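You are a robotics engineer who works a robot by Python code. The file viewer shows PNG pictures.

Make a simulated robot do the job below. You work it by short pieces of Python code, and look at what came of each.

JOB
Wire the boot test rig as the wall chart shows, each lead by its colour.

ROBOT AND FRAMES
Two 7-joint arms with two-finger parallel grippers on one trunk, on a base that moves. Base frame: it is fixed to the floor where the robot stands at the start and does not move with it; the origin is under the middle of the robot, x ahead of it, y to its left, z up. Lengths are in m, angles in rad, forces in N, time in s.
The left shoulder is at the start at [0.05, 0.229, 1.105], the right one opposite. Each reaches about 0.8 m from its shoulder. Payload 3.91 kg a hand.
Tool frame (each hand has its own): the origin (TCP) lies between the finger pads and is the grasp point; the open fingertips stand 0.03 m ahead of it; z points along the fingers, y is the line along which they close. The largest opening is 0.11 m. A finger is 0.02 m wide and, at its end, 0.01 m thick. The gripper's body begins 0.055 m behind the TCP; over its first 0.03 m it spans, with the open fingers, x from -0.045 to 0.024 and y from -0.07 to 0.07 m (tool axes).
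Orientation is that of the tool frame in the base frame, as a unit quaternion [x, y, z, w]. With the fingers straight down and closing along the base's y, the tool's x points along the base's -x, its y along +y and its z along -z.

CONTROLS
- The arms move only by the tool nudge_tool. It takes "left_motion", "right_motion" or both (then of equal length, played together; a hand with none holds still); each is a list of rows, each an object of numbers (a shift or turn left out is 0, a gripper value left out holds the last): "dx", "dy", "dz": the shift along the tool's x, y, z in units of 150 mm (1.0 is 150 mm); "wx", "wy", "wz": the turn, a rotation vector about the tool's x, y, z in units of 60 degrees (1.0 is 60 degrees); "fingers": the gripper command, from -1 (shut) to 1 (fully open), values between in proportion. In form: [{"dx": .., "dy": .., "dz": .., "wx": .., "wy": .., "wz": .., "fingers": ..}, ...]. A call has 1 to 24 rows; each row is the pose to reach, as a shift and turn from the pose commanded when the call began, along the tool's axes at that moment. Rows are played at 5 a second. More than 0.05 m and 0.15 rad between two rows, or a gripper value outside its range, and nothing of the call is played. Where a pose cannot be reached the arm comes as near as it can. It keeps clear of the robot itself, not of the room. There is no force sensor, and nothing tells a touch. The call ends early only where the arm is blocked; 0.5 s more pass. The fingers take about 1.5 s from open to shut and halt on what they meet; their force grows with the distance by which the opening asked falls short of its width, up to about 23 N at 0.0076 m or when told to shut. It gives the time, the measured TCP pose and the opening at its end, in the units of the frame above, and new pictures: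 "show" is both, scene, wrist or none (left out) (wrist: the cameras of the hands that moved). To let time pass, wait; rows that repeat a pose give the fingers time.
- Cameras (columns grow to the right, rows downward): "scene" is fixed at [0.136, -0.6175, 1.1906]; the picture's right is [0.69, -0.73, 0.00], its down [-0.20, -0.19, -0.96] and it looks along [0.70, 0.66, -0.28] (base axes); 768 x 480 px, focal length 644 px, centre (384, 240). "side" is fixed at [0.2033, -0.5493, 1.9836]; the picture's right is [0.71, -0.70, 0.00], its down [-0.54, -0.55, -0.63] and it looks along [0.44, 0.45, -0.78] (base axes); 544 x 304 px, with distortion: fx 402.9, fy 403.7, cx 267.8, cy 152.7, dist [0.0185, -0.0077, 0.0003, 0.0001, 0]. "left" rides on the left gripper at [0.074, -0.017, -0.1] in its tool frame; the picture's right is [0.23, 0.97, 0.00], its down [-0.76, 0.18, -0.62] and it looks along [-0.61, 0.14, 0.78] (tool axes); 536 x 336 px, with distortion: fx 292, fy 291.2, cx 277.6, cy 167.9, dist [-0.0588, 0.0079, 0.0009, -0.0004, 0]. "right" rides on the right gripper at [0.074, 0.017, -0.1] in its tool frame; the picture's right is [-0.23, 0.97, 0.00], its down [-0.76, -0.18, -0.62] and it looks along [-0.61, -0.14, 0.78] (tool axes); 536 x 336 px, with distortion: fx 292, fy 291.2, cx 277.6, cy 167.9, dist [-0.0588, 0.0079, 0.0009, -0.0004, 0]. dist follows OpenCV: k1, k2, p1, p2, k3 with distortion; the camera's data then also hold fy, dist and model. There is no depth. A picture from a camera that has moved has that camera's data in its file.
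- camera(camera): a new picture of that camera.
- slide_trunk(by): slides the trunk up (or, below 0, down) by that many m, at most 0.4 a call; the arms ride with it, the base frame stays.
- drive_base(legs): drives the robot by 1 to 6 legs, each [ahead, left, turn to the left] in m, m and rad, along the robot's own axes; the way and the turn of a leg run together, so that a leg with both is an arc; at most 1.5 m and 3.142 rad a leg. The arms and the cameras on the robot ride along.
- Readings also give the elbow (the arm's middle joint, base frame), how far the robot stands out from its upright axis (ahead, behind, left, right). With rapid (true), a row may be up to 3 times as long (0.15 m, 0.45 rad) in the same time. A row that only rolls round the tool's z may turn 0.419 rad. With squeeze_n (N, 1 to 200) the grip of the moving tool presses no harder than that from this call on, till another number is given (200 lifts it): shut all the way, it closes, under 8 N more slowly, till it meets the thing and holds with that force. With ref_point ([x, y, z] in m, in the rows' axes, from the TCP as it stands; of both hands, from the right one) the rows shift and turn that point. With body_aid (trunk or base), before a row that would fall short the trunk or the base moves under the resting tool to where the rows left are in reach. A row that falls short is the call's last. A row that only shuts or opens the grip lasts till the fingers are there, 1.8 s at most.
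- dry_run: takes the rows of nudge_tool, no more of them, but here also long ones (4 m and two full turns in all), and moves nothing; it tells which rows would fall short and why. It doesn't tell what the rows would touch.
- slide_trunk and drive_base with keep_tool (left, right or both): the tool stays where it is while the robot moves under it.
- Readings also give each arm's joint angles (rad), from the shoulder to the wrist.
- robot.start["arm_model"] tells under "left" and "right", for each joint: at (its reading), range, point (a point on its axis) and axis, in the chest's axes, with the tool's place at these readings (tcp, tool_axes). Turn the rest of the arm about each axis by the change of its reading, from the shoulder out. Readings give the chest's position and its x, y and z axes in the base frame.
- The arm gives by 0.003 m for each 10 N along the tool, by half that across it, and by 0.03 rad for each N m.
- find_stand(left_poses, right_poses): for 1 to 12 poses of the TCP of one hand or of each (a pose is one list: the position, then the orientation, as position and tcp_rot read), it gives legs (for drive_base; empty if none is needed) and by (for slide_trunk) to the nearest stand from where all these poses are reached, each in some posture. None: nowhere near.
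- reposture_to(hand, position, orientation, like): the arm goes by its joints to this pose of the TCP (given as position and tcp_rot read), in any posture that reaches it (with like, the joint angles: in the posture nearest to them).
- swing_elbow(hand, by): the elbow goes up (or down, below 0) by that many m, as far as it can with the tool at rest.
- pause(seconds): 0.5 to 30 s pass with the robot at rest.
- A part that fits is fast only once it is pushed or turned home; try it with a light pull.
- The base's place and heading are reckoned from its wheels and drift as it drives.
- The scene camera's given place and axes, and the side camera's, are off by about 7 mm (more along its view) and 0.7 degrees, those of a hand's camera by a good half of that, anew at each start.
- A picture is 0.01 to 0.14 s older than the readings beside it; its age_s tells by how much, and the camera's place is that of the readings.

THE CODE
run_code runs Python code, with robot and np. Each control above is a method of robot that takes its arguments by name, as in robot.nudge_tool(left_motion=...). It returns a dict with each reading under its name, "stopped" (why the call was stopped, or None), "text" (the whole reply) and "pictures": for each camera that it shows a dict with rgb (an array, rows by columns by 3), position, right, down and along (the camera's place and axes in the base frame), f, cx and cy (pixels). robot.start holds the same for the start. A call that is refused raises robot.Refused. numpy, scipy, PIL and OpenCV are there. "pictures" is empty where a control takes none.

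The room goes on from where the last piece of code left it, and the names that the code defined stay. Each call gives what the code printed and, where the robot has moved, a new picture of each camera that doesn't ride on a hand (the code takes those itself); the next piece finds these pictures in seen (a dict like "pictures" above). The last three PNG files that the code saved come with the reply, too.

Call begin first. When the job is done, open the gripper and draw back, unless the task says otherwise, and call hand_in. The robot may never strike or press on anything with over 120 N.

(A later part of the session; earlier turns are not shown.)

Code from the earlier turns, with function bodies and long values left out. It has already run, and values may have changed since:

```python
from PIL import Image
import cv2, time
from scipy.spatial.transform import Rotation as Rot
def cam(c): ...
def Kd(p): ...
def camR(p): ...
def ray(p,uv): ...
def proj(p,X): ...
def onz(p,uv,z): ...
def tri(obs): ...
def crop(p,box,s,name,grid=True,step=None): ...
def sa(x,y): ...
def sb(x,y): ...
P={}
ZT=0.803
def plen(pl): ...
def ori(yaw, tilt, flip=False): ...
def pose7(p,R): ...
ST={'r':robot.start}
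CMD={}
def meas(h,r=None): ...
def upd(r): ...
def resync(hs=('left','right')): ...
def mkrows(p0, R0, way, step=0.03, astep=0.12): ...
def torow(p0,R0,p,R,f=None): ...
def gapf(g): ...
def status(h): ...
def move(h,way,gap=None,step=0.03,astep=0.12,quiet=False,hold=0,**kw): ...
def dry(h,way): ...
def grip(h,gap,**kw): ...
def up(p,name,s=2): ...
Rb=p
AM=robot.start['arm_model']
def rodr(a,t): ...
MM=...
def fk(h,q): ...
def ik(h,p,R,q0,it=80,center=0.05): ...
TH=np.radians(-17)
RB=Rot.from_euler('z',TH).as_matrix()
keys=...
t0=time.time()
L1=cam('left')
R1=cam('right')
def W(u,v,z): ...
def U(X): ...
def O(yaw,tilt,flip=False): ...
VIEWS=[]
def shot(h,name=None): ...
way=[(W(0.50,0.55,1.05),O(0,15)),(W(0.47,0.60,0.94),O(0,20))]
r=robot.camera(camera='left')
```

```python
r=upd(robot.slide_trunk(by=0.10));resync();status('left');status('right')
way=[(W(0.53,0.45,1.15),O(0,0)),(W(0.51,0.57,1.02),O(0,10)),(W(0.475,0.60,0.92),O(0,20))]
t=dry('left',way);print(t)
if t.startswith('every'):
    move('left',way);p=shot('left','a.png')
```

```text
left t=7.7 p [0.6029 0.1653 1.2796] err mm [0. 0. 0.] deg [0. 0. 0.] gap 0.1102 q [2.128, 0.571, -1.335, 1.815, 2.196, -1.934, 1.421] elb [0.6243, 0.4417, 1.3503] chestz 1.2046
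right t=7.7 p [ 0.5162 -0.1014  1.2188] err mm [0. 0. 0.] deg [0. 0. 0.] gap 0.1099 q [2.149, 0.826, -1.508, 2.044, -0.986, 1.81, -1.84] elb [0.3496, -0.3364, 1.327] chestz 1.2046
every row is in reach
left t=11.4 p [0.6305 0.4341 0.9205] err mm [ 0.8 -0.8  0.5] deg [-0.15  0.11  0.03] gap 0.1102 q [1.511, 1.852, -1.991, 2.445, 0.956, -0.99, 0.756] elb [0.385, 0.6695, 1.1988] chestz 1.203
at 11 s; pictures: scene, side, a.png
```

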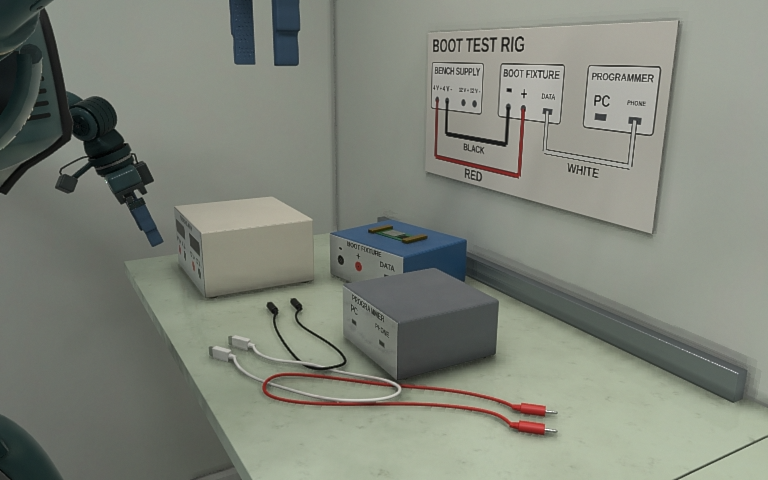

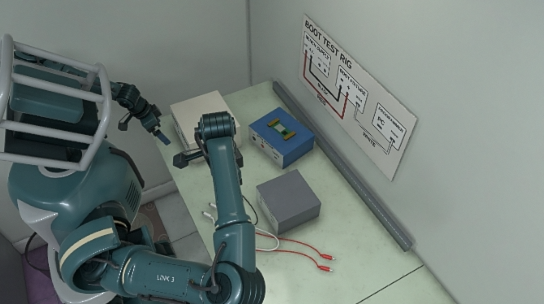

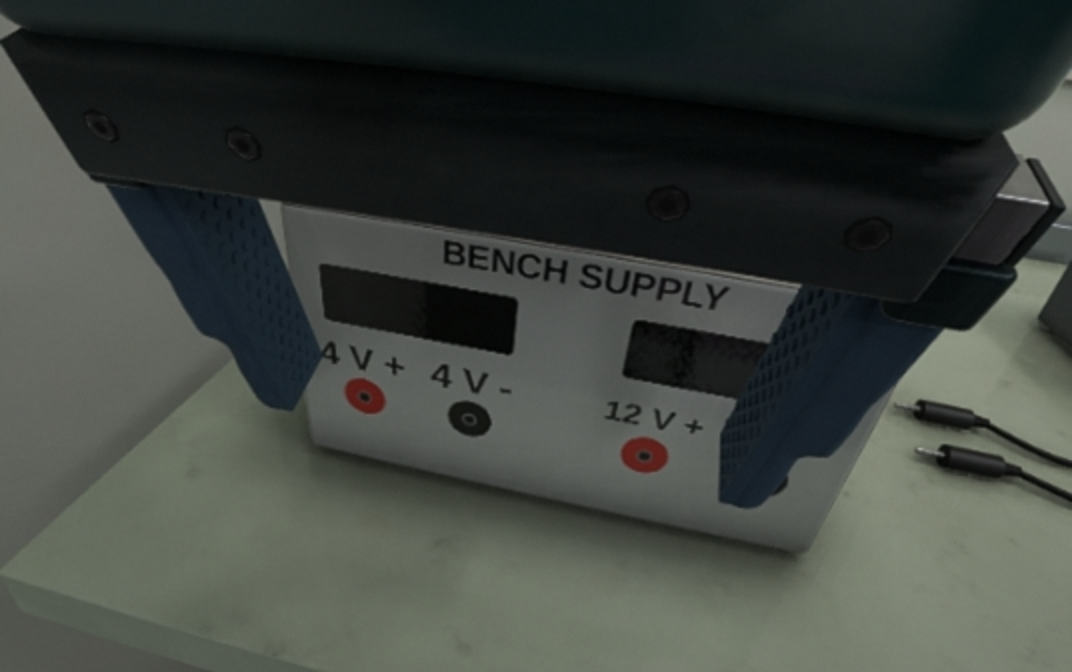

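```python
def boxfrom(tfl,tfr,depth,top):
    a=np.array(tfl[:2]);b=np.array(tfr[:2]);l=a-b;w=np.linalg.norm(l);l/=w;n=np.array([l[1],-l[0]])
    c=(a+b)/2+n*depth/2
    return dict(c=np.r_[c,(top+0.8)/2],R=np.array([[n[0],n[1],0],[l[0],l[1],0],[0,0,1]]).T,h=np.array([depth/2,w/2,(top-0.8)/2]))
BOX={'sup':boxfrom(P['sup_tfl'],P['sup_tfr'],0.192,0.918),'fix':boxfrom(P['fix_tfl'],P['fix_tfr'],0.153,0.893),'prg':boxfrom(P['prg_tfl'],P['prg_tfr'],0.155,0.885)}
def gridbox(x,y,z,n=4):
    return np.array(np.meshgrid(np.linspace(*x,n),np.linspace(*y,n),np.linspace(*z,n))).reshape(3,-1).T
def handpts(h,gap):
    s=-1 if h=='left' else 1;g=gap/2
    return {'fing':np.vstack([gridbox((-.01,.01),(g,g+.01),(0,.03)),gridbox((-.01,.01),(-g-.01,-g),(0,.03)),gridbox((-.012,.012),(g,g+.018),(-.055,0)),gridbox((-.012,.012),(-g-.018,-g),(-.055,0))]),
     'body':np.vstack([gridbox((-.045,.024),(-.075,.075),(-.085,-.055),7),gridbox((-.05,.045),(-.06,.06),(-.2,-.085),6)]),
     'cam':gridbox((.06,.115),(s*.017-.03,s*.017+.03),(-.135,-.085))}
def clear(h,p,R,gap):
    out={}
    for k,pts in handpts(h,gap).items():
        X=pts@R.T+p;best=(X[:,2].min()-ZT,'table')
        for n,b in BOX.items():
            q=np.abs((X-b['c'])@b['R'])-b['h'];d=(np.linalg.norm(np.maximum(q,0),axis=1)+np.minimum(q.max(1),0)).min()
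            if d<best[0]:best=(d,n)
        out[k]=(round(float(best[0]),4),best[1])
    return out
def pathclear(h,way,gap):
    best={}
    for p,R in mkrows(*CMD[h],way,0.01,0.05):
        for k,v in clear(h,p,R,gap).items():
            if k not in best or v[0]<best[k][0]:best[k]=v
    return best
def go(h,way,minc=0.012,gap=None,**kw):
    c=pathclear(h,way,ST['r'][h+'_finger_gap'] if gap is None else max(gap,ST['r'][h+'_finger_gap']))
    if min(v[0] for v in c.values())<minc: print('NOT MOVED, clearance',c);return False
    t=dry(h,way)
    if not t.startswith('every'): print('NOT MOVED',t);return False
    return move(h,way,gap=gap,**kw)
cal=[(0.49,0.62,0.885,0,15),(0.485,0.66,0.89,-30,20),(0.49,0.66,0.95,-25,0),(0.485,0.56,0.89,20,15),(0.50,0.58,0.875,0,32),(0.49,0.60,0.97,10,-10)]
ims=[]
for u,v,z,yw,tl in cal:
    if go('left',[(W(u,v,z),O(yw,tl))],hold=2):
        p=shot('left');ims.append(p['rgb'][::-1,::-1])
def sheet(ims,name,cols=2):
    ims=list(ims)
    while len(ims)%cols: ims.append(np.zeros_like(ims[0]))
    Image.fromarray(np.vstack([np.hstack(ims[i:i+cols]) for i in range(0,len(ims),cols)])).save(name)
sheet(ims,'a.png');print(len(VIEWS))
```

```text
left t=12.2 p [0.65   0.4479 0.8874] err mm [ 0.1 -1.7  2.4] deg [ 0.04 -0.   -0.06] gap 0.1102 q [1.473, 1.73, -2.018, 2.279, 1.021, -0.953, 0.717] elb [0.4262, 0.665, 1.1975] chestz 1.203
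left t=13.9 p [0.6569 0.4891 0.8901] err mm [ 0.1 -0.3  0.1] deg [0.08 0.14 0.11] gap 0.1102 q [1.426, 1.871, -1.939, 2.129, 1.429, -0.784, -0.276] elb [0.38, 0.6738, 1.2026] chestz 1.2006
left t=15.0 p [0.6601 0.4866 0.9494] err mm [-1.5 -1.3 -0.6] deg [-0.08 -0.21  0.16] gap 0.1102 q [1.459, 1.728, -1.686, 2.149, 1.459, -1.368, -0.005] elb [0.4273, 0.6666, 1.1988] chestz 1.2006
left t=17.0 p [0.6283 0.3916 0.8909] err mm [ 0.8 -2.1  0.9] deg [-0.06 -0.06  0.11] gap 0.1102 q [1.279, 1.545, -1.848, 2.431, 0.838, -1.164, 1.426] elb [0.4781, 0.6507, 1.1886] chestz 1.2006
left t=18.3 p [0.647  0.4064 0.8768] err mm [-0.7 -2.1  1.8] deg [-0.1  -0.27  0.11] gap 0.1102 q [1.161, 1.681, -1.948, 2.4, 0.328, -0.764, 1.29] elb [0.4383, 0.6623, 1.1971] chestz 1.2006
left t=20.3 p [0.6425 0.4309 0.9698] err mm [-1.5  0.4 -0.2] deg [ 0.08 -0.   -0.03] gap 0.1102 q [1.363, 1.552, -1.511, 2.169, 1.607, -1.574, 0.789] elb [0.4794, 0.6507, 1.1961] chestz 1.2006
7
at 20 s; pictures: scene, side, a.png
```

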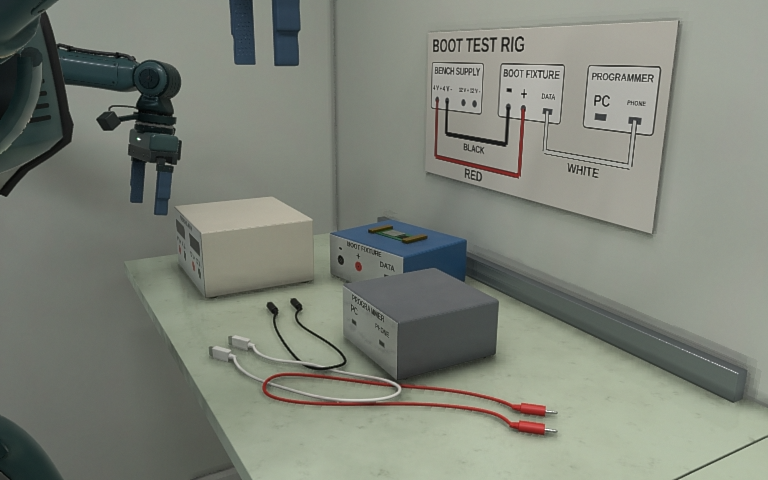

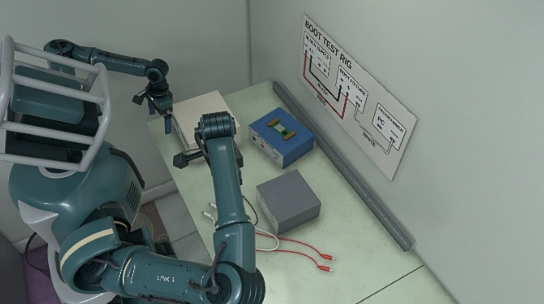

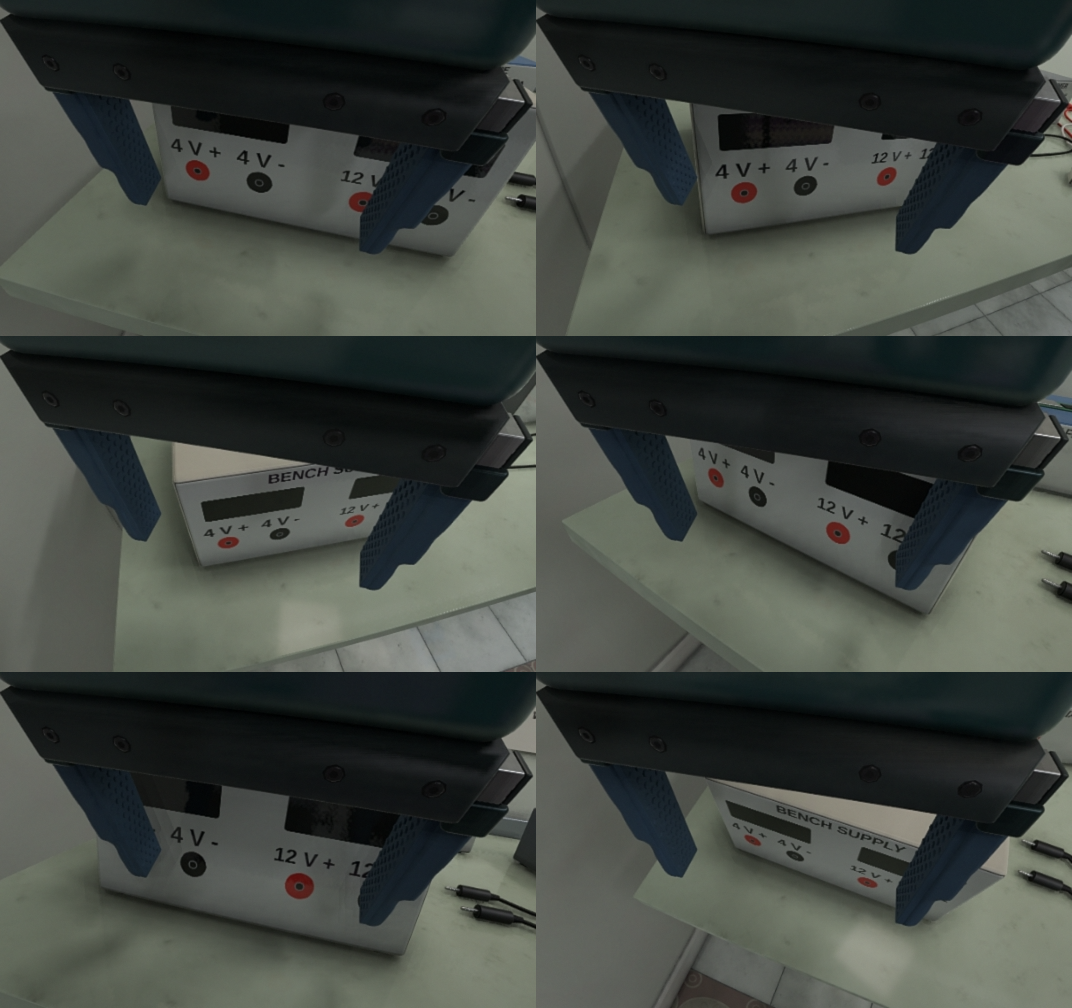

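```python
def roll(R,yaw,deg):
    # lean the hand to the right (deg>0) about the heading axis
    y=np.radians(yaw-17);return Rot.from_rotvec(np.array([np.cos(y),np.sin(y),0])*np.radians(deg)).as_matrix()@R
go('left',[(W(0.52,0.55,1.0),O(0,0)),(W(0.60,0.36,1.0),O(0,0))])
cal=[(0.62,0.345,0.93,O(0,0)),(0.70,0.345,0.90,O(13,15)),(0.735,0.345,0.885,O(10,25)),(0.73,0.39,0.93,roll(O(13,15),13,20)),(0.72,0.36,0.96,O(40,0)),(0.70,0.36,0.98,O(-25,0))]
ims=[]
for u,v,z,R in cal:
    if go('left',[(W(u,v,z),R)],hold=2):
        p=shot('left');ims.append(p['rgb'][::-1,::-1])
sheet(ims,'a.png');print(len(VIEWS))
```

```text
left t=22.7 p [0.6794 0.1676 1.0012] err mm [ 0.4 -1.2  1.2] deg [ 0.08 -0.24  0.32] gap 0.1102 q [1.456, 0.696, -1.459, 1.967, 1.501, -1.644, 1.269] elb [0.6574, 0.4658, 1.1698] chestz 1.1978
left t=23.8 p [0.6931 0.1485 0.9319] err mm [-0.7 -0.2  1.9] deg [ 0.21 -0.15  0.2 ] gap 0.1102 q [1.337, 0.625, -1.545, 1.84, 1.354, -1.518, 1.222] elb [0.6579, 0.4465, 1.1442] chestz 1.2036
left t=24.9 p [0.7692 0.1238 0.8996] err mm [-1.1 -1.5 -0.4] deg [ 0.06 -0.18 -0.04] gap 0.1102 q [1.321, 0.534, -1.604, 1.656, 1.077, -1.384, 1.41] elb [0.6642, 0.4174, 1.1277] chestz 1.1975
left t=26.1 p [0.8029 0.1139 0.8859] err mm [-0.9 -1.1  0.9] deg [-0.2  -0.22 -0.09] gap 0.1102 q [1.293, 0.508, -1.644, 1.604, 0.874, -1.281, 1.414] elb [0.6629, 0.4116, 1.1223] chestz 1.1975
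NOT MOVED, clearance {'fing': (0.0046, 'sup'), 'body': (0.0499, 'sup'), 'cam': (0.0904, 'prg')}
left t=27.8 p [0.7927 0.1327 0.9609] err mm [-1.1 -1.1  0.9] deg [-0.02  0.11 -0.04] gap 0.1102 q [1.374, 0.497, -1.422, 1.422, 1.391, -1.597, 1.607] elb [0.67, 0.407, 1.1471] chestz 1.1977
left t=30.3 p [0.7752 0.1382 0.9817] err mm [ 0.5 -1.4  1.7] deg [-0.3  -0.13 -0.31] gap 0.1102 q [1.424, 0.545, -1.456, 1.532, 1.443, -1.6, 0.536] elb [0.6645, 0.4195, 1.1621] chestz 1.2018
12
at 30 s; pictures: scene, side, a.png
```

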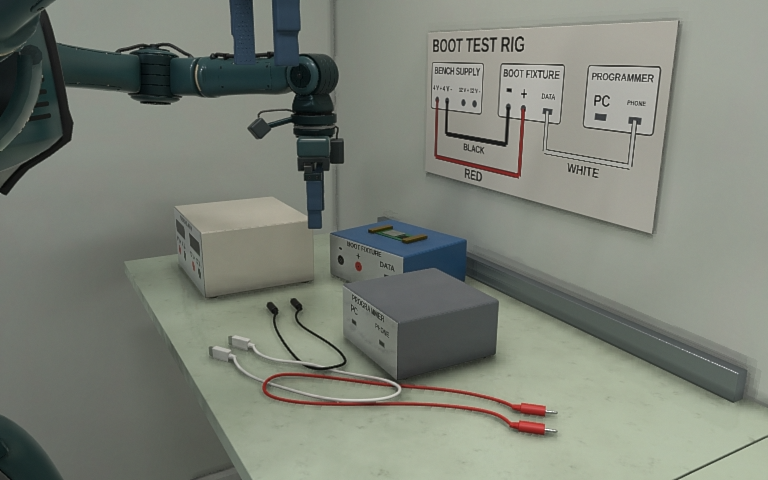

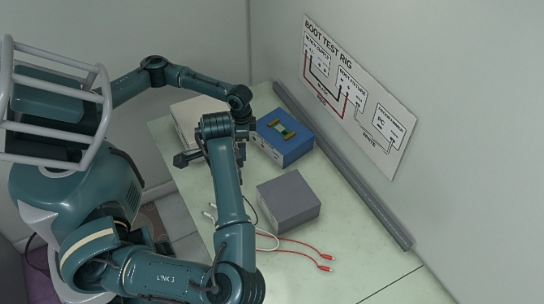

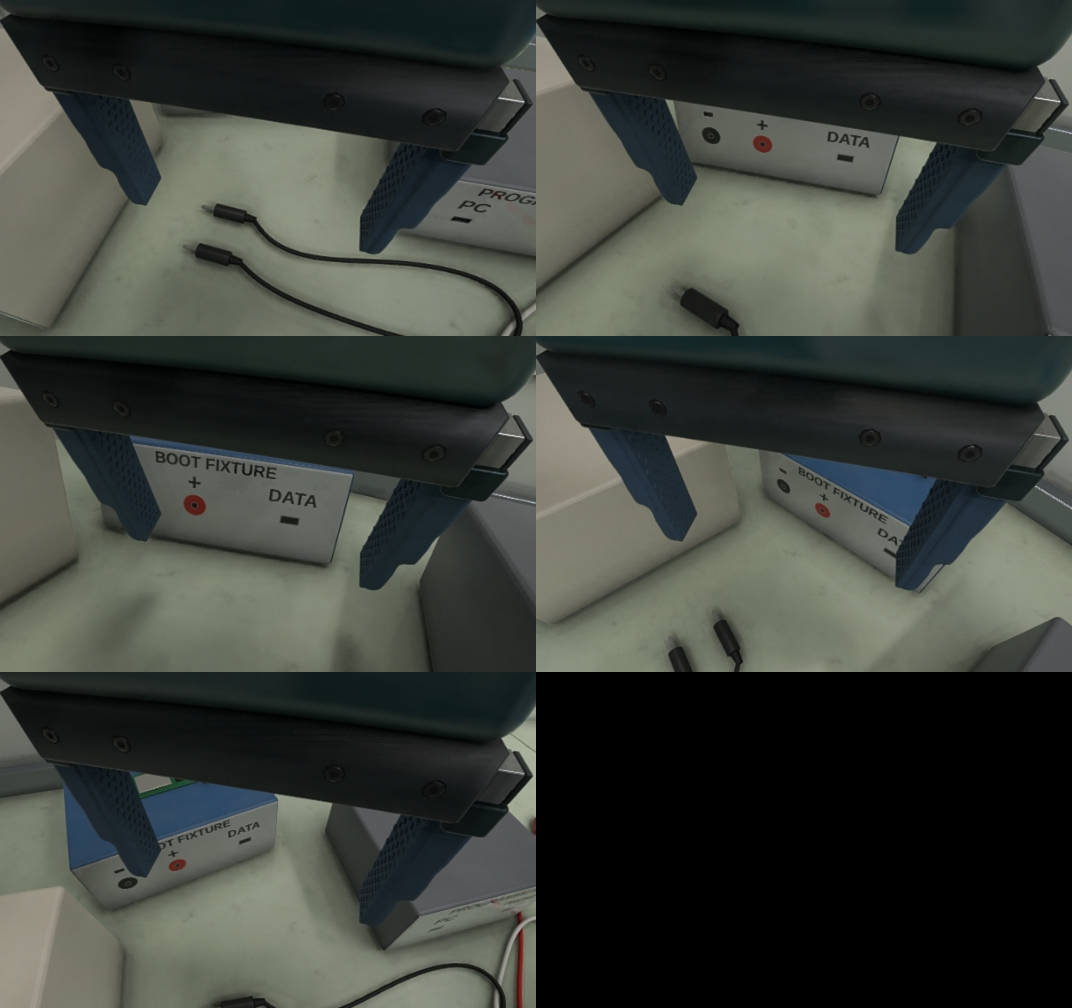

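```python
go('left',[(W(0.66,0.40,1.03),O(0,0)),(W(0.56,0.60,1.04),O(0,0))])
resync(['right'])
go('right',[(W(0.56,0.10,1.02),O(0,0))])
cal=[(0.60,0.12,0.91,O(0,15)),(0.625,0.11,0.885,O(10,25)),(0.62,0.16,0.94,O(-25,5)),(0.62,0.09,0.95,O(35,5)),(0.66,0.30,0.99,O(25,10)),(0.72,0.335,0.90,O(20,20)),(0.71,0.35,0.96,O(0,0))]
ims=[]
for u,v,z,R in cal:
    if go('right',[(W(u,v,z),R)],hold=2):
        p=shot('right');ims.append(p['rgb'][::-1,::-1])
sheet(ims,'a.png');print(len(VIEWS))
```

```text
left t=33.2 p [0.7095 0.4088 1.0388] err mm [-1.5 -1.3 -1.2] deg [-0.13 -0.1   0.09] gap 0.1102 q [1.403, 1.429, -1.297, 2.059, 1.6, -1.674, 0.627] elb [0.514, 0.6357, 1.1988] chestz 1.2022
right t=35.1 p [ 0.5634 -0.0669  1.0188] err mm [-1.4  1.2 -1.2] deg [-0.21  0.15  0.09] gap 0.1099 q [1.789, 0.696, -1.775, 2.119, -1.459, 1.435, -1.747] elb [0.4103, -0.3201, 1.248] chestz 1.1991
right t=36.4 p [ 0.6076 -0.0601  0.9106] err mm [-1.3  0.6  0.6] deg [-0.1  -0.08  0.06] gap 0.1099 q [1.597, 0.579, -1.962, 2.063, -2.014, 1.227, -1.541] elb [0.4429, -0.3026, 1.1978] chestz 1.1976
right t=37.6 p [ 0.6288 -0.0765  0.8853] err mm [-1.1  1.   0.3] deg [-0.06  0.25 -0.06] gap 0.1099 q [1.548, 0.634, -2.039, 2.058, -2.302, 1.091, -1.625] elb [0.4313, -0.3141, 1.1837] chestz 1.1976
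right t=39.3 p [ 0.639  -0.029   0.9395] err mm [-0.7 -0.7 -0.5] deg [0.09 0.05 0.12] gap 0.1099 q [1.578, 0.433, -1.798, 1.817, -1.703, 1.377, -1.3] elb [0.4786, -0.2685, 1.1941] chestz 1.1976
right t=41.6 p [ 0.6185 -0.0965  0.9496] err mm [-0.7 -1.3 -0.4] deg [ 0.15 -0.08  0.08] gap 0.1099 q [1.611, 0.702, -1.826, 1.936, -1.679, 1.272, -2.503] elb [0.414, -0.3256, 1.2087] chestz 1.2029
right t=43.8 p [0.7193 0.0955 0.9897] err mm [ 0.4  1.6 -0.3] deg [-0.15 -0.14  0.39] gap 0.1099 q [1.618, 0.052, -1.709, 1.435, -1.653, 1.342, -2.18] elb [0.5269, -0.1648, 1.2128] chestz 1.203
right t=45.1 p [0.7865 0.1093 0.9023] err mm [ 0.  -0.6  2.3] deg [-0.06 -0.06  0.02] gap 0.1099 q [1.452, -0.103, -1.827, 1.121, -1.878, 1.096, -2.138] elb [0.5348, -0.1169, 1.1627] chestz 1.203
right t=46.7 p [0.7839 0.1275 0.9601] err mm [2.6 0.4 0.1] deg [ 0.11 -0.02 -0.14] gap 0.1099 q [1.497, -0.319, -1.662, 0.667, -1.559, 1.473, -2.152] elb [0.5385, -0.0476, 1.1795] chestz 1.203
19
at 47 s; pictures: scene, side, a.png
```

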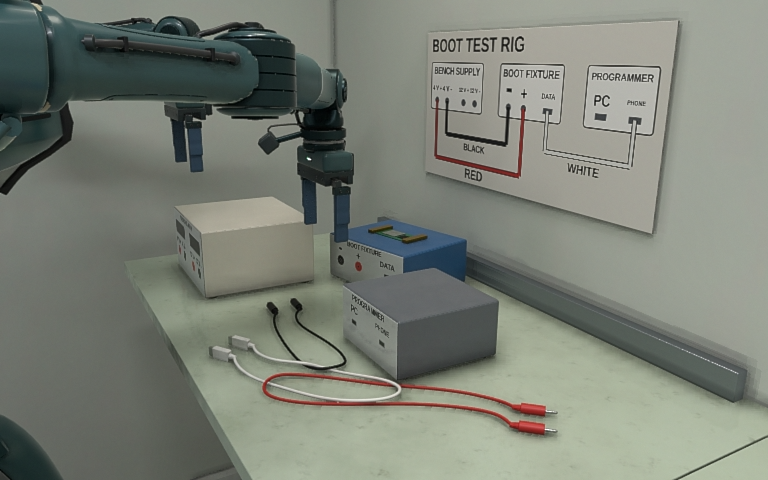

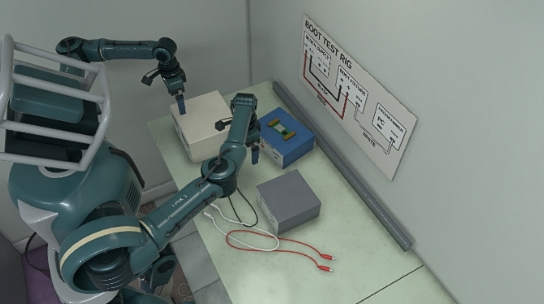

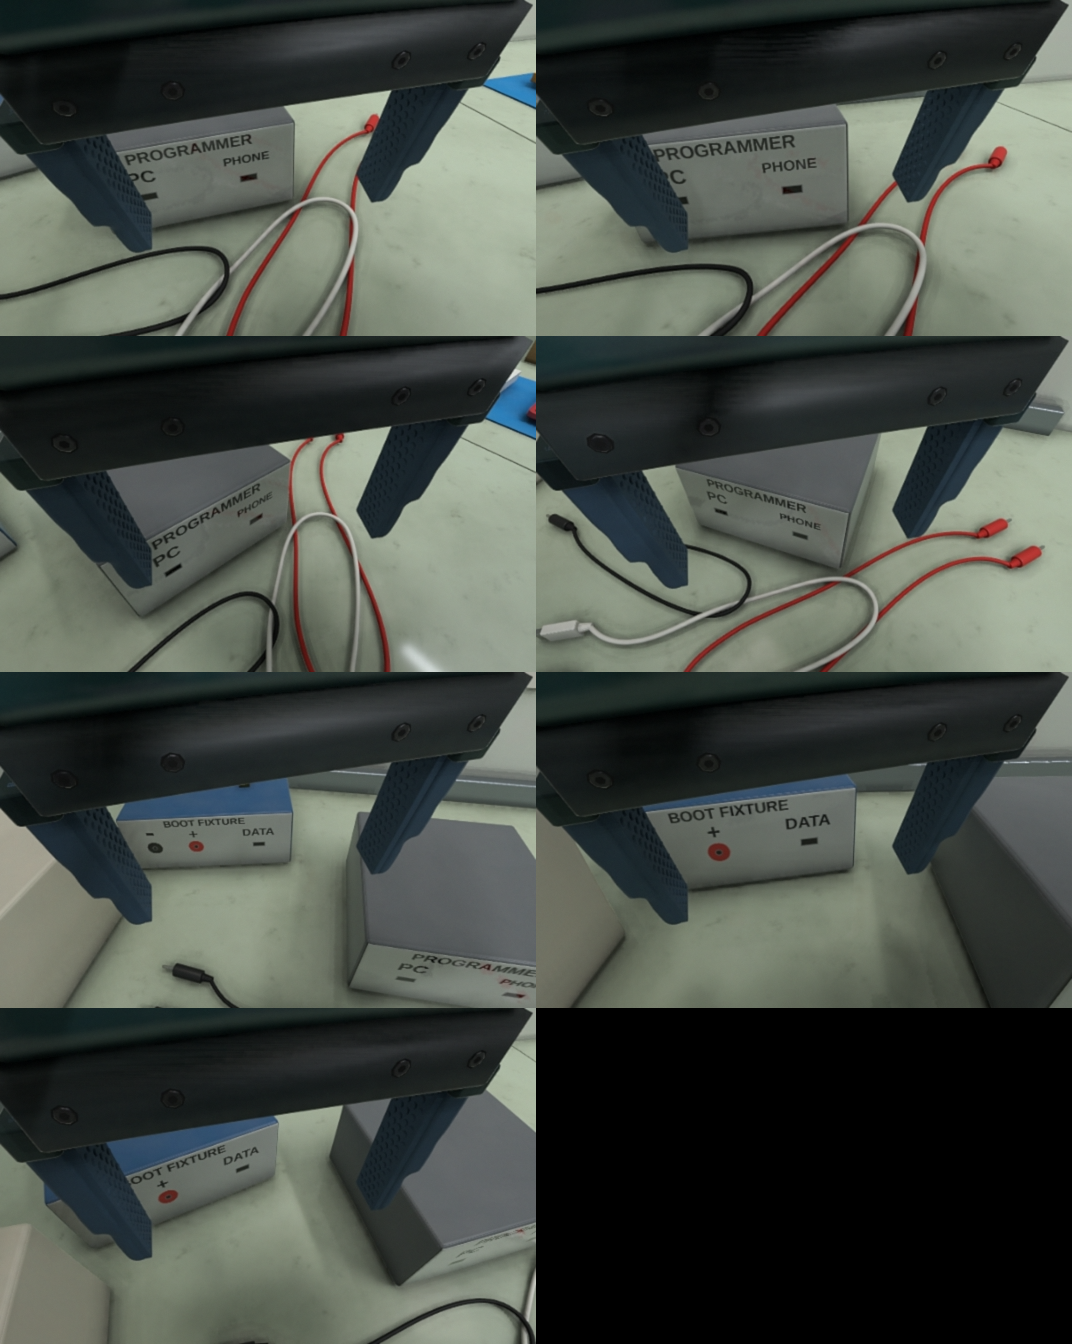

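```python
from scipy import ndimage as ndi
from scipy.optimize import least_squares
def flipuv(uv): return np.array([535-uv[0],335-uv[1]],float)
def blob(p,uvu,rad=18,s=6,frac=0.5):
    # uvu: upright pixel guess -> refined raw pixel
    g=p['rgb'][::-1,::-1,1].astype(np.float32)
    x0=int(round(uvu[0]))-rad;y0=int(round(uvu[1]))-rad
    pad=np.pad(g,40,mode='edge')[y0+40:y0+40+2*rad+1,x0+40:x0+40+2*rad+1]
    big=cv2.resize(pad,None,fx=s,fy=s,interpolation=cv2.INTER_CUBIC)
    c=big.shape[0]//2
    bg=np.percentile(pad,70);fg=np.percentile(pad[rad-4:rad+5,rad-4:rad+5],25)
    m=ndi.binary_fill_holes(big<fg+(bg-fg)*frac)
    m=ndi.binary_opening(m,iterations=4)
    lab,n=ndi.label(m)
    if n==0: return None,None
    d,idx=ndi.distance_transform_edt(lab==0,return_indices=True);k=lab[idx[0][c,c],idx[1][c,c]]
    m=lab==k;cy,cx=ndi.center_of_mass(m)
    uv=np.array([x0+(cx+.5)/s-.5,y0+(cy+.5)/s-.5])
    vis=np.dstack([np.clip(big*1.5,0,255)]*3).astype(np.uint8);vis[m&~ndi.binary_erosion(m)]=(0,255,0)
    return flipuv(uv),cv2.resize(vis,(150,150))
G={0:{'s4p':(182,198),'s4m':(234,209),'s12p':(322,227)},1:{'s4p':(197,170),'s4m':(259,182)},2:{'s4p':(208,192),'s4m':(269,186),'s12p':(350,176)},
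3:{'s4p':(228,206),'s4m':(279,197),'s12p':(354,185)},4:{'s4p':(180,141),'s4m':(221,160),'s12p':(302,196)},5:{'s4m':(193,192),'s12p':(299,214)},6:{'s4p':(216,168),'s4m':(259,184),'s12p':(331,210)},
7:{'pc':(461,219)},8:{'fm':(174,135),'fp':(226,144),'data':(309,158)},9:{'fp':(194,169),'data':(289,184)},10:{'fm':(247,150),'fp':(286,174)},11:{'fm':(127,211),'fp':(177,193),'data':(245,169),'pc':(436,256)},
12:{'phone':(248,177)},13:{'phone':(256,189)},14:{'phone':(256,183),'pc':(173,234)},15:{'pc':(185,176),'phone':(264,199)},16:{'fm':(155,175),'fp':(196,174),'data':(259,172),'pc':(406,307),'phone':(513,323)},17:{'fp':(183,180),'data':(273,169)},18:{'fp':(168,188),'data':(242,160)}}
OBS=[];vs=[]
for i,d in G.items():
    for k,uv in d.items():
        c,v=blob(VIEWS[i],uv);OBS.append((i,k,c));vs.append(v)
sheet(vs,'a.png',8)
names=sorted({k for _,k,_ in OBS})
SK={}
for k in names:
    X,e=tri([(VIEWS[i],c) for i,kk,c in OBS if kk==k]);SK[k]=X;print(k,U(X),np.round(np.abs(e).max(),1))
for h in ('left','right'):
    A=[];B=[]
    for p in VIEWS:
        if p['hand']==h:
            t,R=p['meas'];A.append(R.T@(p['position']-t));B.append(Rot.from_matrix(R.T@camR(p)).as_rotvec())
    print(h,np.mean(A,0),np.std(A,0),np.mean(B,0),np.std(B,0))
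```

```text
data [0.819  0.3431 0.8386] 3.3
fm [0.7888 0.4641 0.8389] 2.1
fp [0.8002 0.415  0.84  ] 2.9
pc [0.6877 0.1951 0.8333] 4.2
phone [0.6861 0.1129 0.8391] 2.2
s12p [0.5444 0.5571 0.8379] 2.6
s4m [0.5447 0.6259 0.8379] 2.1
s4p [0.5448 0.6701 0.8381] 2.0
left [ 0.0734 -0.018  -0.1   ] [0.0009 0.0009 0.0008] [-0.5677 -0.4507  1.2873] [0.0015 0.0016 0.0013]
right [ 0.0738  0.0174 -0.0995] [0.001  0.0012 0.0005] [-0.4778 -0.6031  1.7242] [0.0009 0.0012 0.0014]
at 47 s; pictures: a.png
```

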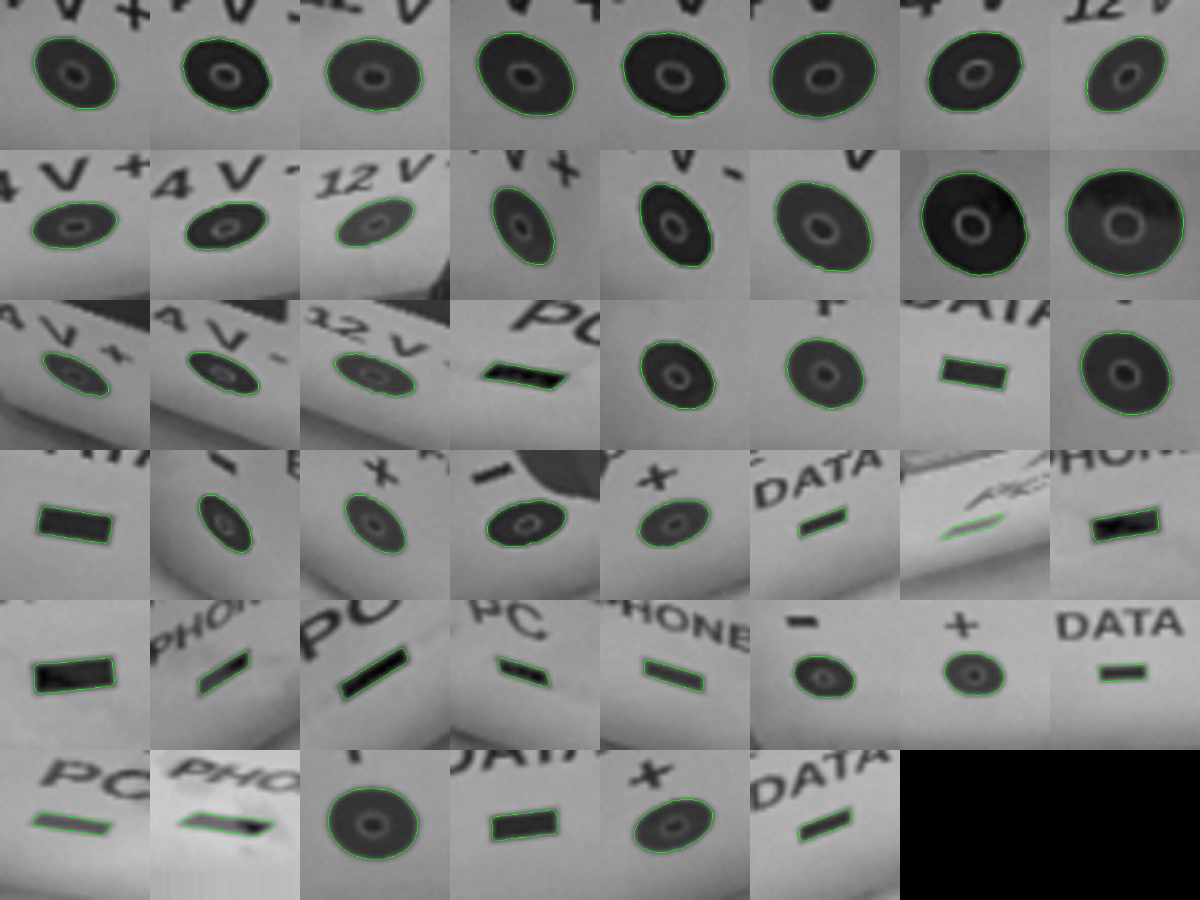

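```python
NOM={}
for h in ('left','right'):
    A=[];B=[]
    for p in VIEWS:
        if p['hand']==h:
            t,R=p['meas'];A.append(R.T@(p['position']-t));B.append(R.T@camR(p))
    NOM[h]=(np.array([0.074,-0.017 if h=='left' else 0.017,-0.1]),Rot.from_matrix(np.array(B)).mean().as_matrix())
def toolpose(p,src):
    if src in('cmd','meas'): return p[src]
    t,Rc=NOM[p['hand']];R=camR(p)@Rc.T;return np.array(p['position'])-R@t,R
for p in VIEWS:
    a=toolpose(p,'pic');print(p['hand'],np.round((a[0]-p['cmd'][0])*1000,1),np.round(np.degrees(Rot.from_matrix(a[1]@p['cmd'][1].T).as_rotvec()),2),np.round((p['meas'][0]-p['cmd'][0])*1000,1),np.round(np.degrees(Rot.from_matrix(p['meas'][1]@p['cmd'][1].T).as_rotvec()),2))
def mkcam(p,tp,he):
    t,R=tp;c=dict(p);Rc=R@he[1];c['position']=t+R@he[0];c['right'],c['down'],c['along']=Rc.T;return c
def unpackhe(x):
    return {h:(NOM[h][0]+x[6*j:6*j+3],NOM[h][1]@Rot.from_rotvec(x[6*j+3:6*j+6]).as_matrix()) for j,h in enumerate(('left','right'))}
for src in ('cmd','meas','pic'):
    def res(x):
        he=unpackhe(x);X=x[12:].reshape(-1,3);r=[]
        for i,k,c in OBS:
            p=VIEWS[i];r+=list(proj(mkcam(p,toolpose(p,src),he[p['hand']]),X[names.index(k)])-c)
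        return np.r_[r,x[:12]/np.tile([.003]*3+[.005]*3,2)*0.7]
    s=least_squares(res,np.r_[np.zeros(12),np.ravel([SK[k] for k in names])],x_scale=0.001)
    print(src,'rms',np.sqrt(np.mean(s.fun[:-12]**2)),s.x[:12]);print(U(s.x[12:].reshape(-1,3)))
```

```text
left [ 0.7 -2.2  1.2] [-0.19  0.17  0.06] [ 0.8 -0.8  0.5] [-0.15  0.11  0.03]
left [ 0.7 -3.4  1.4] [ 0.04  0.03 -0.04] [ 0.1 -1.7  2.4] [ 0.04 -0.   -0.06]
left [ 0.8 -1.9  1.1] [-0.06  0.06  0.12] [ 0.1 -0.3  0.1] [0.08 0.14 0.11]
left [-0.3 -3.5 -0.6] [-0.13 -0.15  0.06] [-1.5 -1.3 -0.6] [-0.08 -0.21  0.16]
left [ 2.1 -1.5  0.9] [-0.11 -0.09  0.11] [ 0.8 -2.1  0.9] [-0.06 -0.06  0.11]
left [-0.8 -0.9  0.7] [-0.05 -0.16  0.09] [-0.7 -2.1  1.8] [-0.1  -0.27  0.11]
left [-1.3 -1.   1.4] [ 0.1  -0.05 -0.16] [-1.5  0.4 -0.2] [ 0.08 -0.   -0.03]
left [ 0.4 -1.1  1.7] [ 0.23 -0.23  0.29] [-0.7 -0.2  1.9] [ 0.21 -0.15  0.2 ]
left [-1.  -2.8  0.5] [ 0.09 -0.08 -0.12] [-1.1 -1.5 -0.4] [ 0.06 -0.18 -0.04]
left [-1.2 -2.9  0.2] [-0.06 -0.23  0.11] [-0.9 -1.1  0.9] [-0.2  -0.22 -0.09]
left [-0.3 -2.9  2.1] [-0.1  -0.03  0.  ] [-1.1 -1.1  0.9] [-0.02  0.11 -0.04]
left [-0.6 -2.7  0.6] [-0.23 -0.08 -0.3 ] [ 0.5 -1.4  1.7] [-0.3  -0.13 -0.31]
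right [ 0.1  0.8 -0.1] [-0.08 -0.04  0.09] [-1.3  0.6  0.6] [-0.1  -0.08  0.06]
right [-0.1 -0.5 -0.7] [-0.09  0.21 -0.07] [-1.1  1.   0.3] [-0.06  0.25 -0.06]
right [-0.7  1.2 -0.9] [0.03 0.11 0.06] [-0.7 -0.7 -0.5] [0.09 0.05 0.12]
right [ 0.4 -0.2 -0.2] [ 0.13 -0.19  0.15] [-0.7 -1.3 -0.4] [ 0.15 -0.08  0.08]
right [ 0.9  1.7 -0.8] [-0.07 -0.12  0.26] [ 0.4  1.6 -0.3] [-0.15 -0.14  0.39]
right [0.6 1.6 2.5] [-0.06  0.02  0.01] [ 0.  -0.6  2.3] [-0.06 -0.06  0.02]
right [ 1.2 -0.1 -0.2] [ 0.19 -0.03 -0.03] [2.6 0.4 0.1] [ 0.11 -0.02 -0.14]
cmd rms 0.7054327897482536 [-0.0013 -0.0038 -0.0047 -0.002  -0.0026 -0.0031 -0.0016  0.0016 -0.0002
  0.0007  0.0078 -0.0035]
[[0.8186 0.3438 0.8414]
 [0.7904 0.4651 0.8407]
 [0.8023 0.4165 0.8407]
 [0.6857 0.1958 0.8402]
 [0.6858 0.1161 0.8419]
 [0.5455 0.554  0.8407]
 [0.546  0.6238 0.8403]
 [0.5464 0.6687 0.84  ]]
meas rms 0.6533418544527876 [ 0.0022 -0.0033 -0.0075 -0.0092 -0.0055 -0.0037 -0.0001  0.0022 -0.0032
 -0.0003  0.0001  0.0002]
[[0.8215 0.3426 0.842 ]
 [0.7908 0.465  0.8426]
 [0.8032 0.4161 0.8425]
 [0.6852 0.1941 0.8421]
 [0.6853 0.1144 0.8424]
 [0.5453 0.5526 0.8424]
 [0.5459 0.6234 0.8421]
 [0.5463 0.669  0.8417]]
pic rms 0.48655234154545557 [-0.0011 -0.0029 -0.0048 -0.0011  0.0012  0.0053 -0.0004  0.0024  0.
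 -0.0012 -0.0008  0.0005]
[[0.8188 0.3429 0.8414]
 [0.7906 0.4638 0.8418]
 [0.802  0.4154 0.8417]
 [0.6858 0.1959 0.8385]
 [0.6861 0.1151 0.8396]
 [0.5452 0.5544 0.8416]
 [0.5457 0.6236 0.8419]
 [0.5464 0.6681 0.8421]]
at 47 s; pictures: none, as the robot has not moved
```

```python
NOM['left']=(np.array([0.0736,-0.0175,-0.1]),NOM['left'][1]);NOM['right']=(np.array([0.0736,0.0175,-0.1]),NOM['right'][1])
def fused(p,wc=0.25):
    a=[toolpose(p,'pic'),p['meas'],p['cmd']];w=np.array([(1-wc)/2,(1-wc)/2,wc])
    return sum(wi*x[0] for wi,x in zip(w,a)),Rot.from_matrix(np.array([x[1] for x in a])).mean(w).as_matrix()
def perturb(tp,d): return tp[0]+d[:3],Rot.from_rotvec(d[3:]).as_matrix()@tp[1]
nv=19;FU=[fused(p) for p in VIEWS[:nv]]
def res(x):
    he=unpackhe(x);X=x[12:12+3*len(names)].reshape(-1,3);D=x[12+3*len(names):].reshape(-1,6);r=[]
    cs=[mkcam(VIEWS[i],perturb(FU[i],D[i]),he[VIEWS[i]['hand']]) for i in range(nv)]
    for i,k,c in OBS: r+=list((proj(cs[i],X[names.index(k)])-c)/0.2)
    return np.r_[r,x[:12]/np.tile([.003]*3+[.005]*3,2),(D/np.array([.0004]*3+[.0012]*3)).ravel(),(X[:,2]-X[:,2].mean())/0.0003]
s=least_squares(res,np.r_[np.zeros(12),np.ravel([SK[k] for k in names]),np.zeros(6*nv)],x_scale=0.001,max_nfev=15)
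cov=np.linalg.inv(s.jac.T@s.jac);sd=np.sqrt(np.diag(cov))
print('rms px',0.2*np.sqrt(np.mean(s.fun[:2*len(OBS)]**2)),s.x[:12],sd[:12])
HE=unpackhe(s.x);SK={k:s.x[12+3*i:15+3*i] for i,k in enumerate(names)}
for i,k in enumerate(names):print(k,U(SK[k]),sd[12+3*i:15+3*i])
D=s.x[12+3*len(names):].reshape(-1,6);print(D.std(0))
CV=[mkcam(VIEWS[i],perturb(FU[i],D[i]),HE[VIEWS[i]['hand']]) for i in range(nv)]
def C(p,wc=0.25): return mkcam(p,fused(p,wc),HE[p['hand']])
for a,b in (('s4p','s12p'),('fm','data'),('pc','phone')):
    d=U(SK[a]-SK[b]);print(a,b,np.linalg.norm(d),np.degrees(np.arctan2(d[1],d[0]))-90)
def T(*obs):
    X,e=tri([(CV[i] if isinstance(i,int) else i,flipuv(uv)) for i,uv in obs]);print(U(X),np.round(np.abs(e).max(),1));return X
def Z(c,uv,z): return onz(CV[c] if isinstance(c,int) else c,flipuv(uv),z)
def ucrop(p,box,s,name,**kw): return crop(np.ascontiguousarray(p['rgb'][::-1,::-1]),box,s,name,**kw)
ucrop(VIEWS[11],(0,60,536,336),2.5,'a.png');ucrop(VIEWS[16],(0,60,536,336),2.5,'b.png');ucrop(VIEWS[7],(160,180,290,290),9,'c.png')
```

```text
rms px 0.05524658818612569 [ 0.002  -0.0031 -0.0046 -0.0081 -0.0026 -0.0014  0.0002  0.0014 -0.0004
  0.0001  0.0032 -0.0001] [0.0007 0.0008 0.0009 0.0024 0.0024 0.0016 0.0008 0.0008 0.0009 0.0028
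 0.0025 0.0018]
data [0.8198 0.3429 0.8402] [0.0005 0.0005 0.0007]
fm [0.7907 0.4649 0.8403] [0.0005 0.0005 0.0008]
fp [0.8025 0.4161 0.8403] [0.0005 0.0005 0.0007]
pc [0.6849 0.1954 0.84  ] [0.0004 0.0004 0.0007]
phone [0.6855 0.115  0.8403] [0.0005 0.0005 0.0007]
s12p [0.545  0.5535 0.8403] [0.0004 0.0005 0.0007]
s4m [0.5455 0.6236 0.8402] [0.0004 0.0005 0.0007]
s4p [0.5457 0.6688 0.8402] [0.0004 0.0005 0.0007]
[0.0002 0.0002 0.0002 0.0002 0.0002 0.0003]
s4p s12p 0.1152995881888 -0.3902073508745474
fm data 0.12535913413668792 13.41090223799685
pc phone 0.08031264726767352 0.3991250342984216
at 47 s; pictures: a.png, b.png, c.png
```

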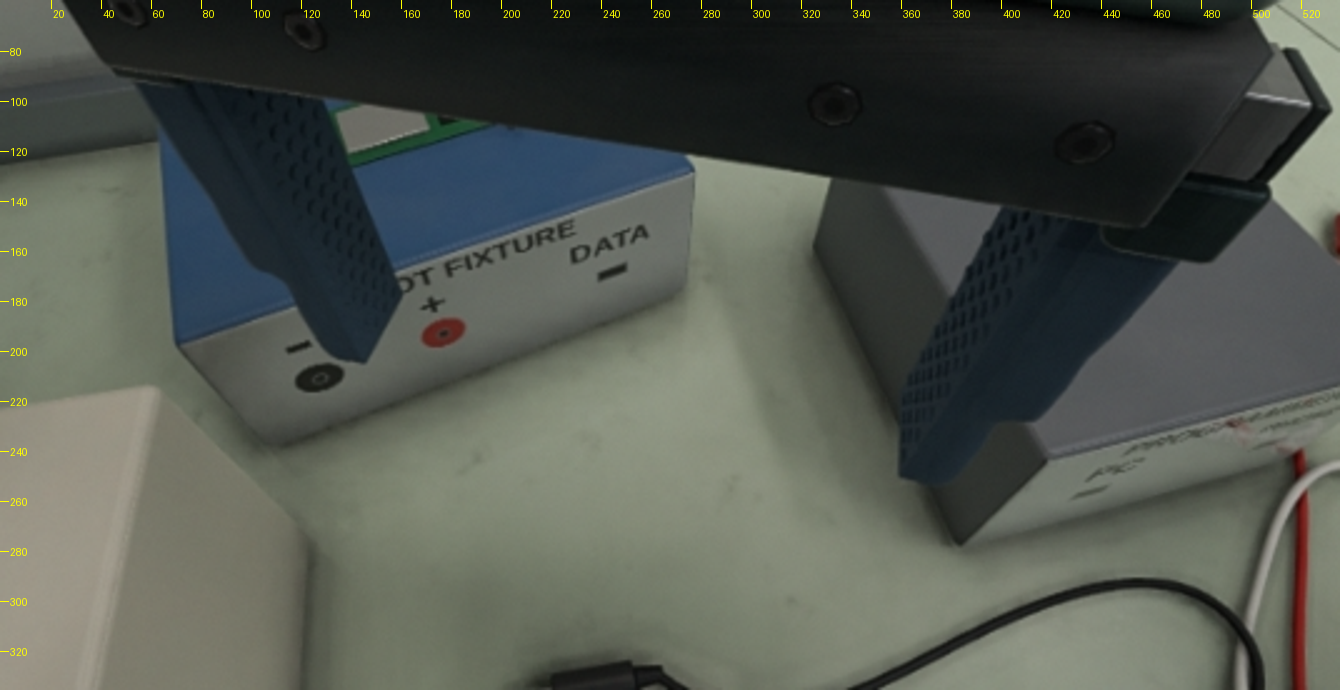

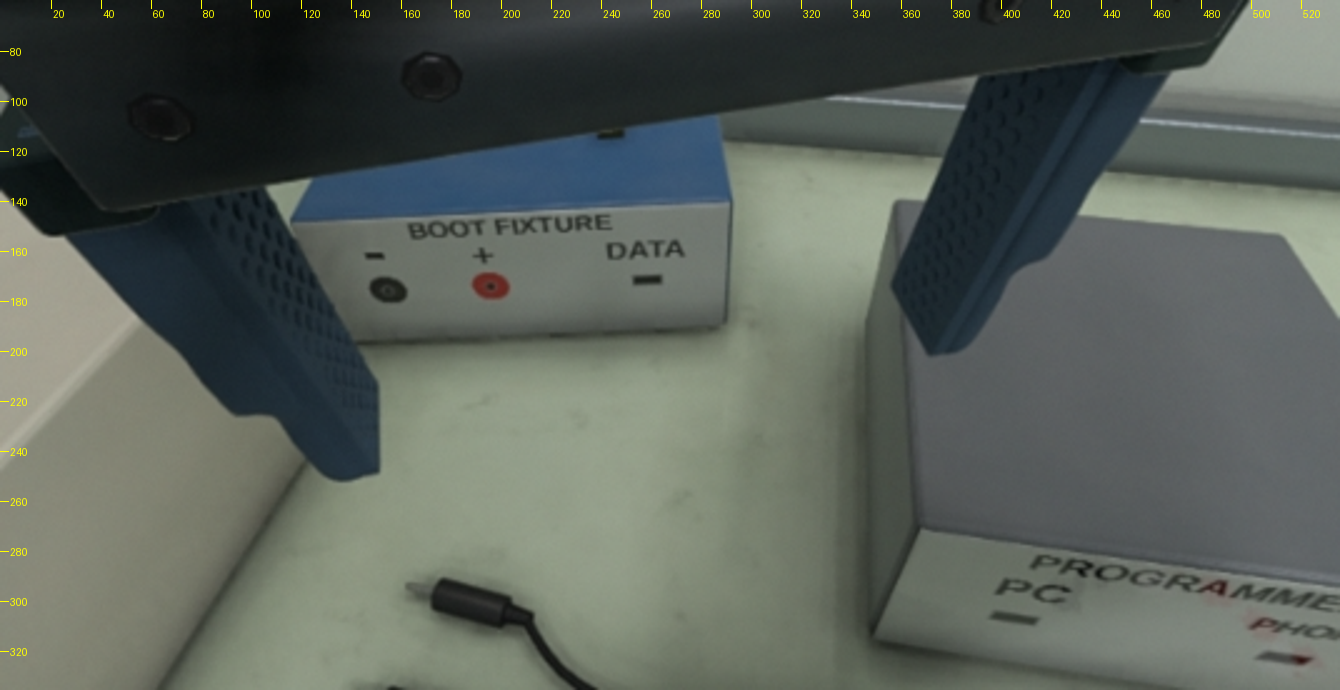

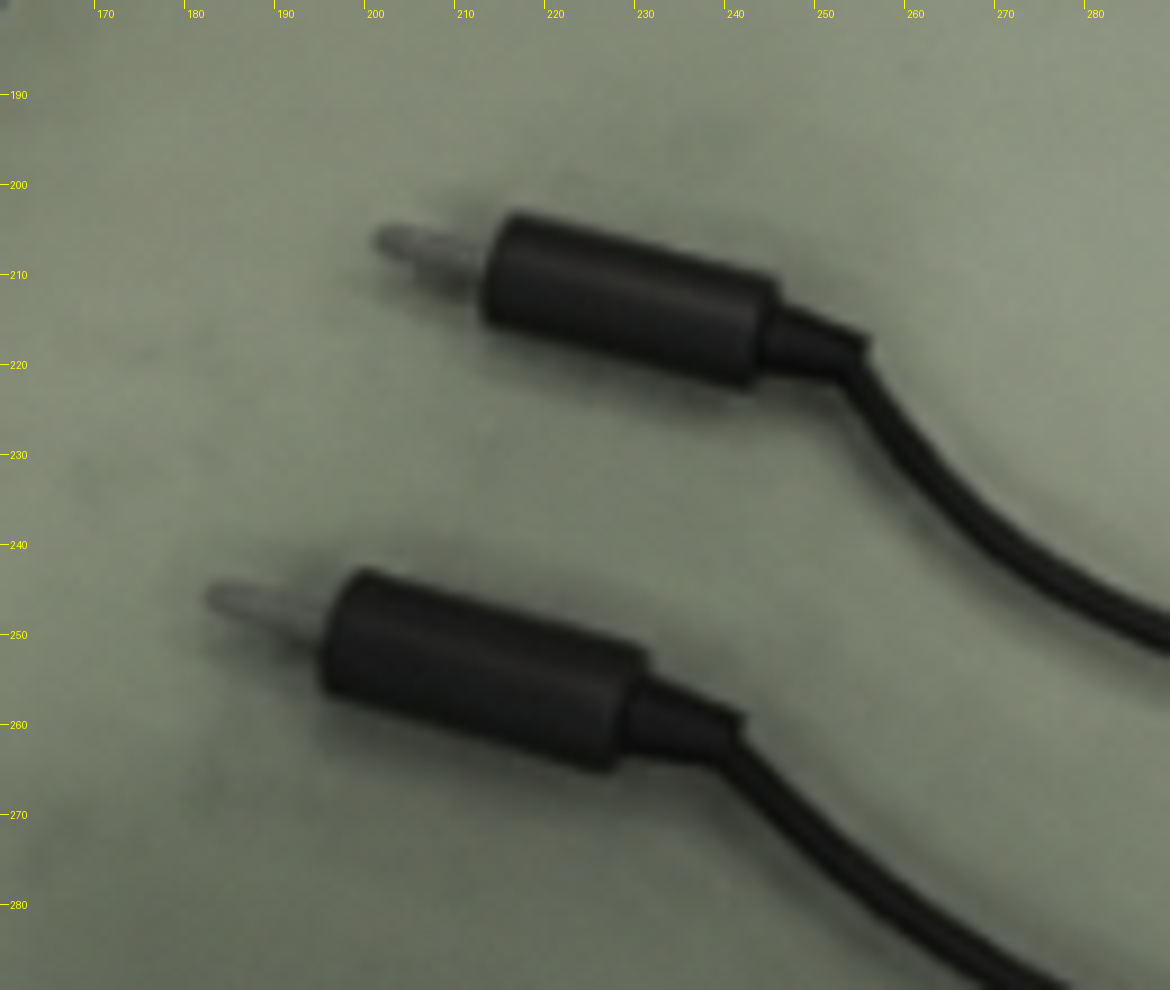

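```python
ftl=T((11,(72,197)),(16,(117,147)));ftr=T((11,(277,128)),(16,(291,140)))
ptl=T((11,(418,243)),(16,(368,270)));pbl=T((11,(383,277)),(16,(349,314)))
print('prg tbl,tbr',U(Z(16,(358,139),ptl[2])),U(Z(16,(512,153),ptl[2])))
stl=T((3,(175,481-336)),(6,(706-536,777-672)))
print('sup tbr',U(Z(11,(62,214),stl[2])))
def onplane(c,uv,X0,n):
    o,v=ray(CV[c] if isinstance(c,int) else c,flipuv(uv));return o+v*((X0-o)@n)/(v@n)
print('sup bfr',U(onplane(0,(402,276),SK['s4m'],W(1,0,0))),U(onplane(5,(402,954-672),SK['s4m'],W(1,0,0))))
ucrop(VIEWS[8],(110,250,230,336),9,'a.png');ucrop(VIEWS[16],(150,275,230,325),12,'b.png');ucrop(VIEWS[5],(430,195,536,270),10,'c.png')
```

```text
[0.7826 0.4942 0.8861] 0.6
[0.829  0.3068 0.8843] 0.1
[0.6872 0.2328 0.8819] 0.0
[0.6874 0.2322 0.8032] 0.2
prg tbl,tbr [0.8463 0.2346 0.8819] [0.8485 0.0764 0.8819]
[0.5483 0.6963 0.9185] 0.7
sup tbr [0.7432 0.4789 0.9185]
sup bfr [0.5455 0.4805 0.8054] [0.5455 0.4808 0.8061]
at 47 s; pictures: a.png, b.png, c.png
```

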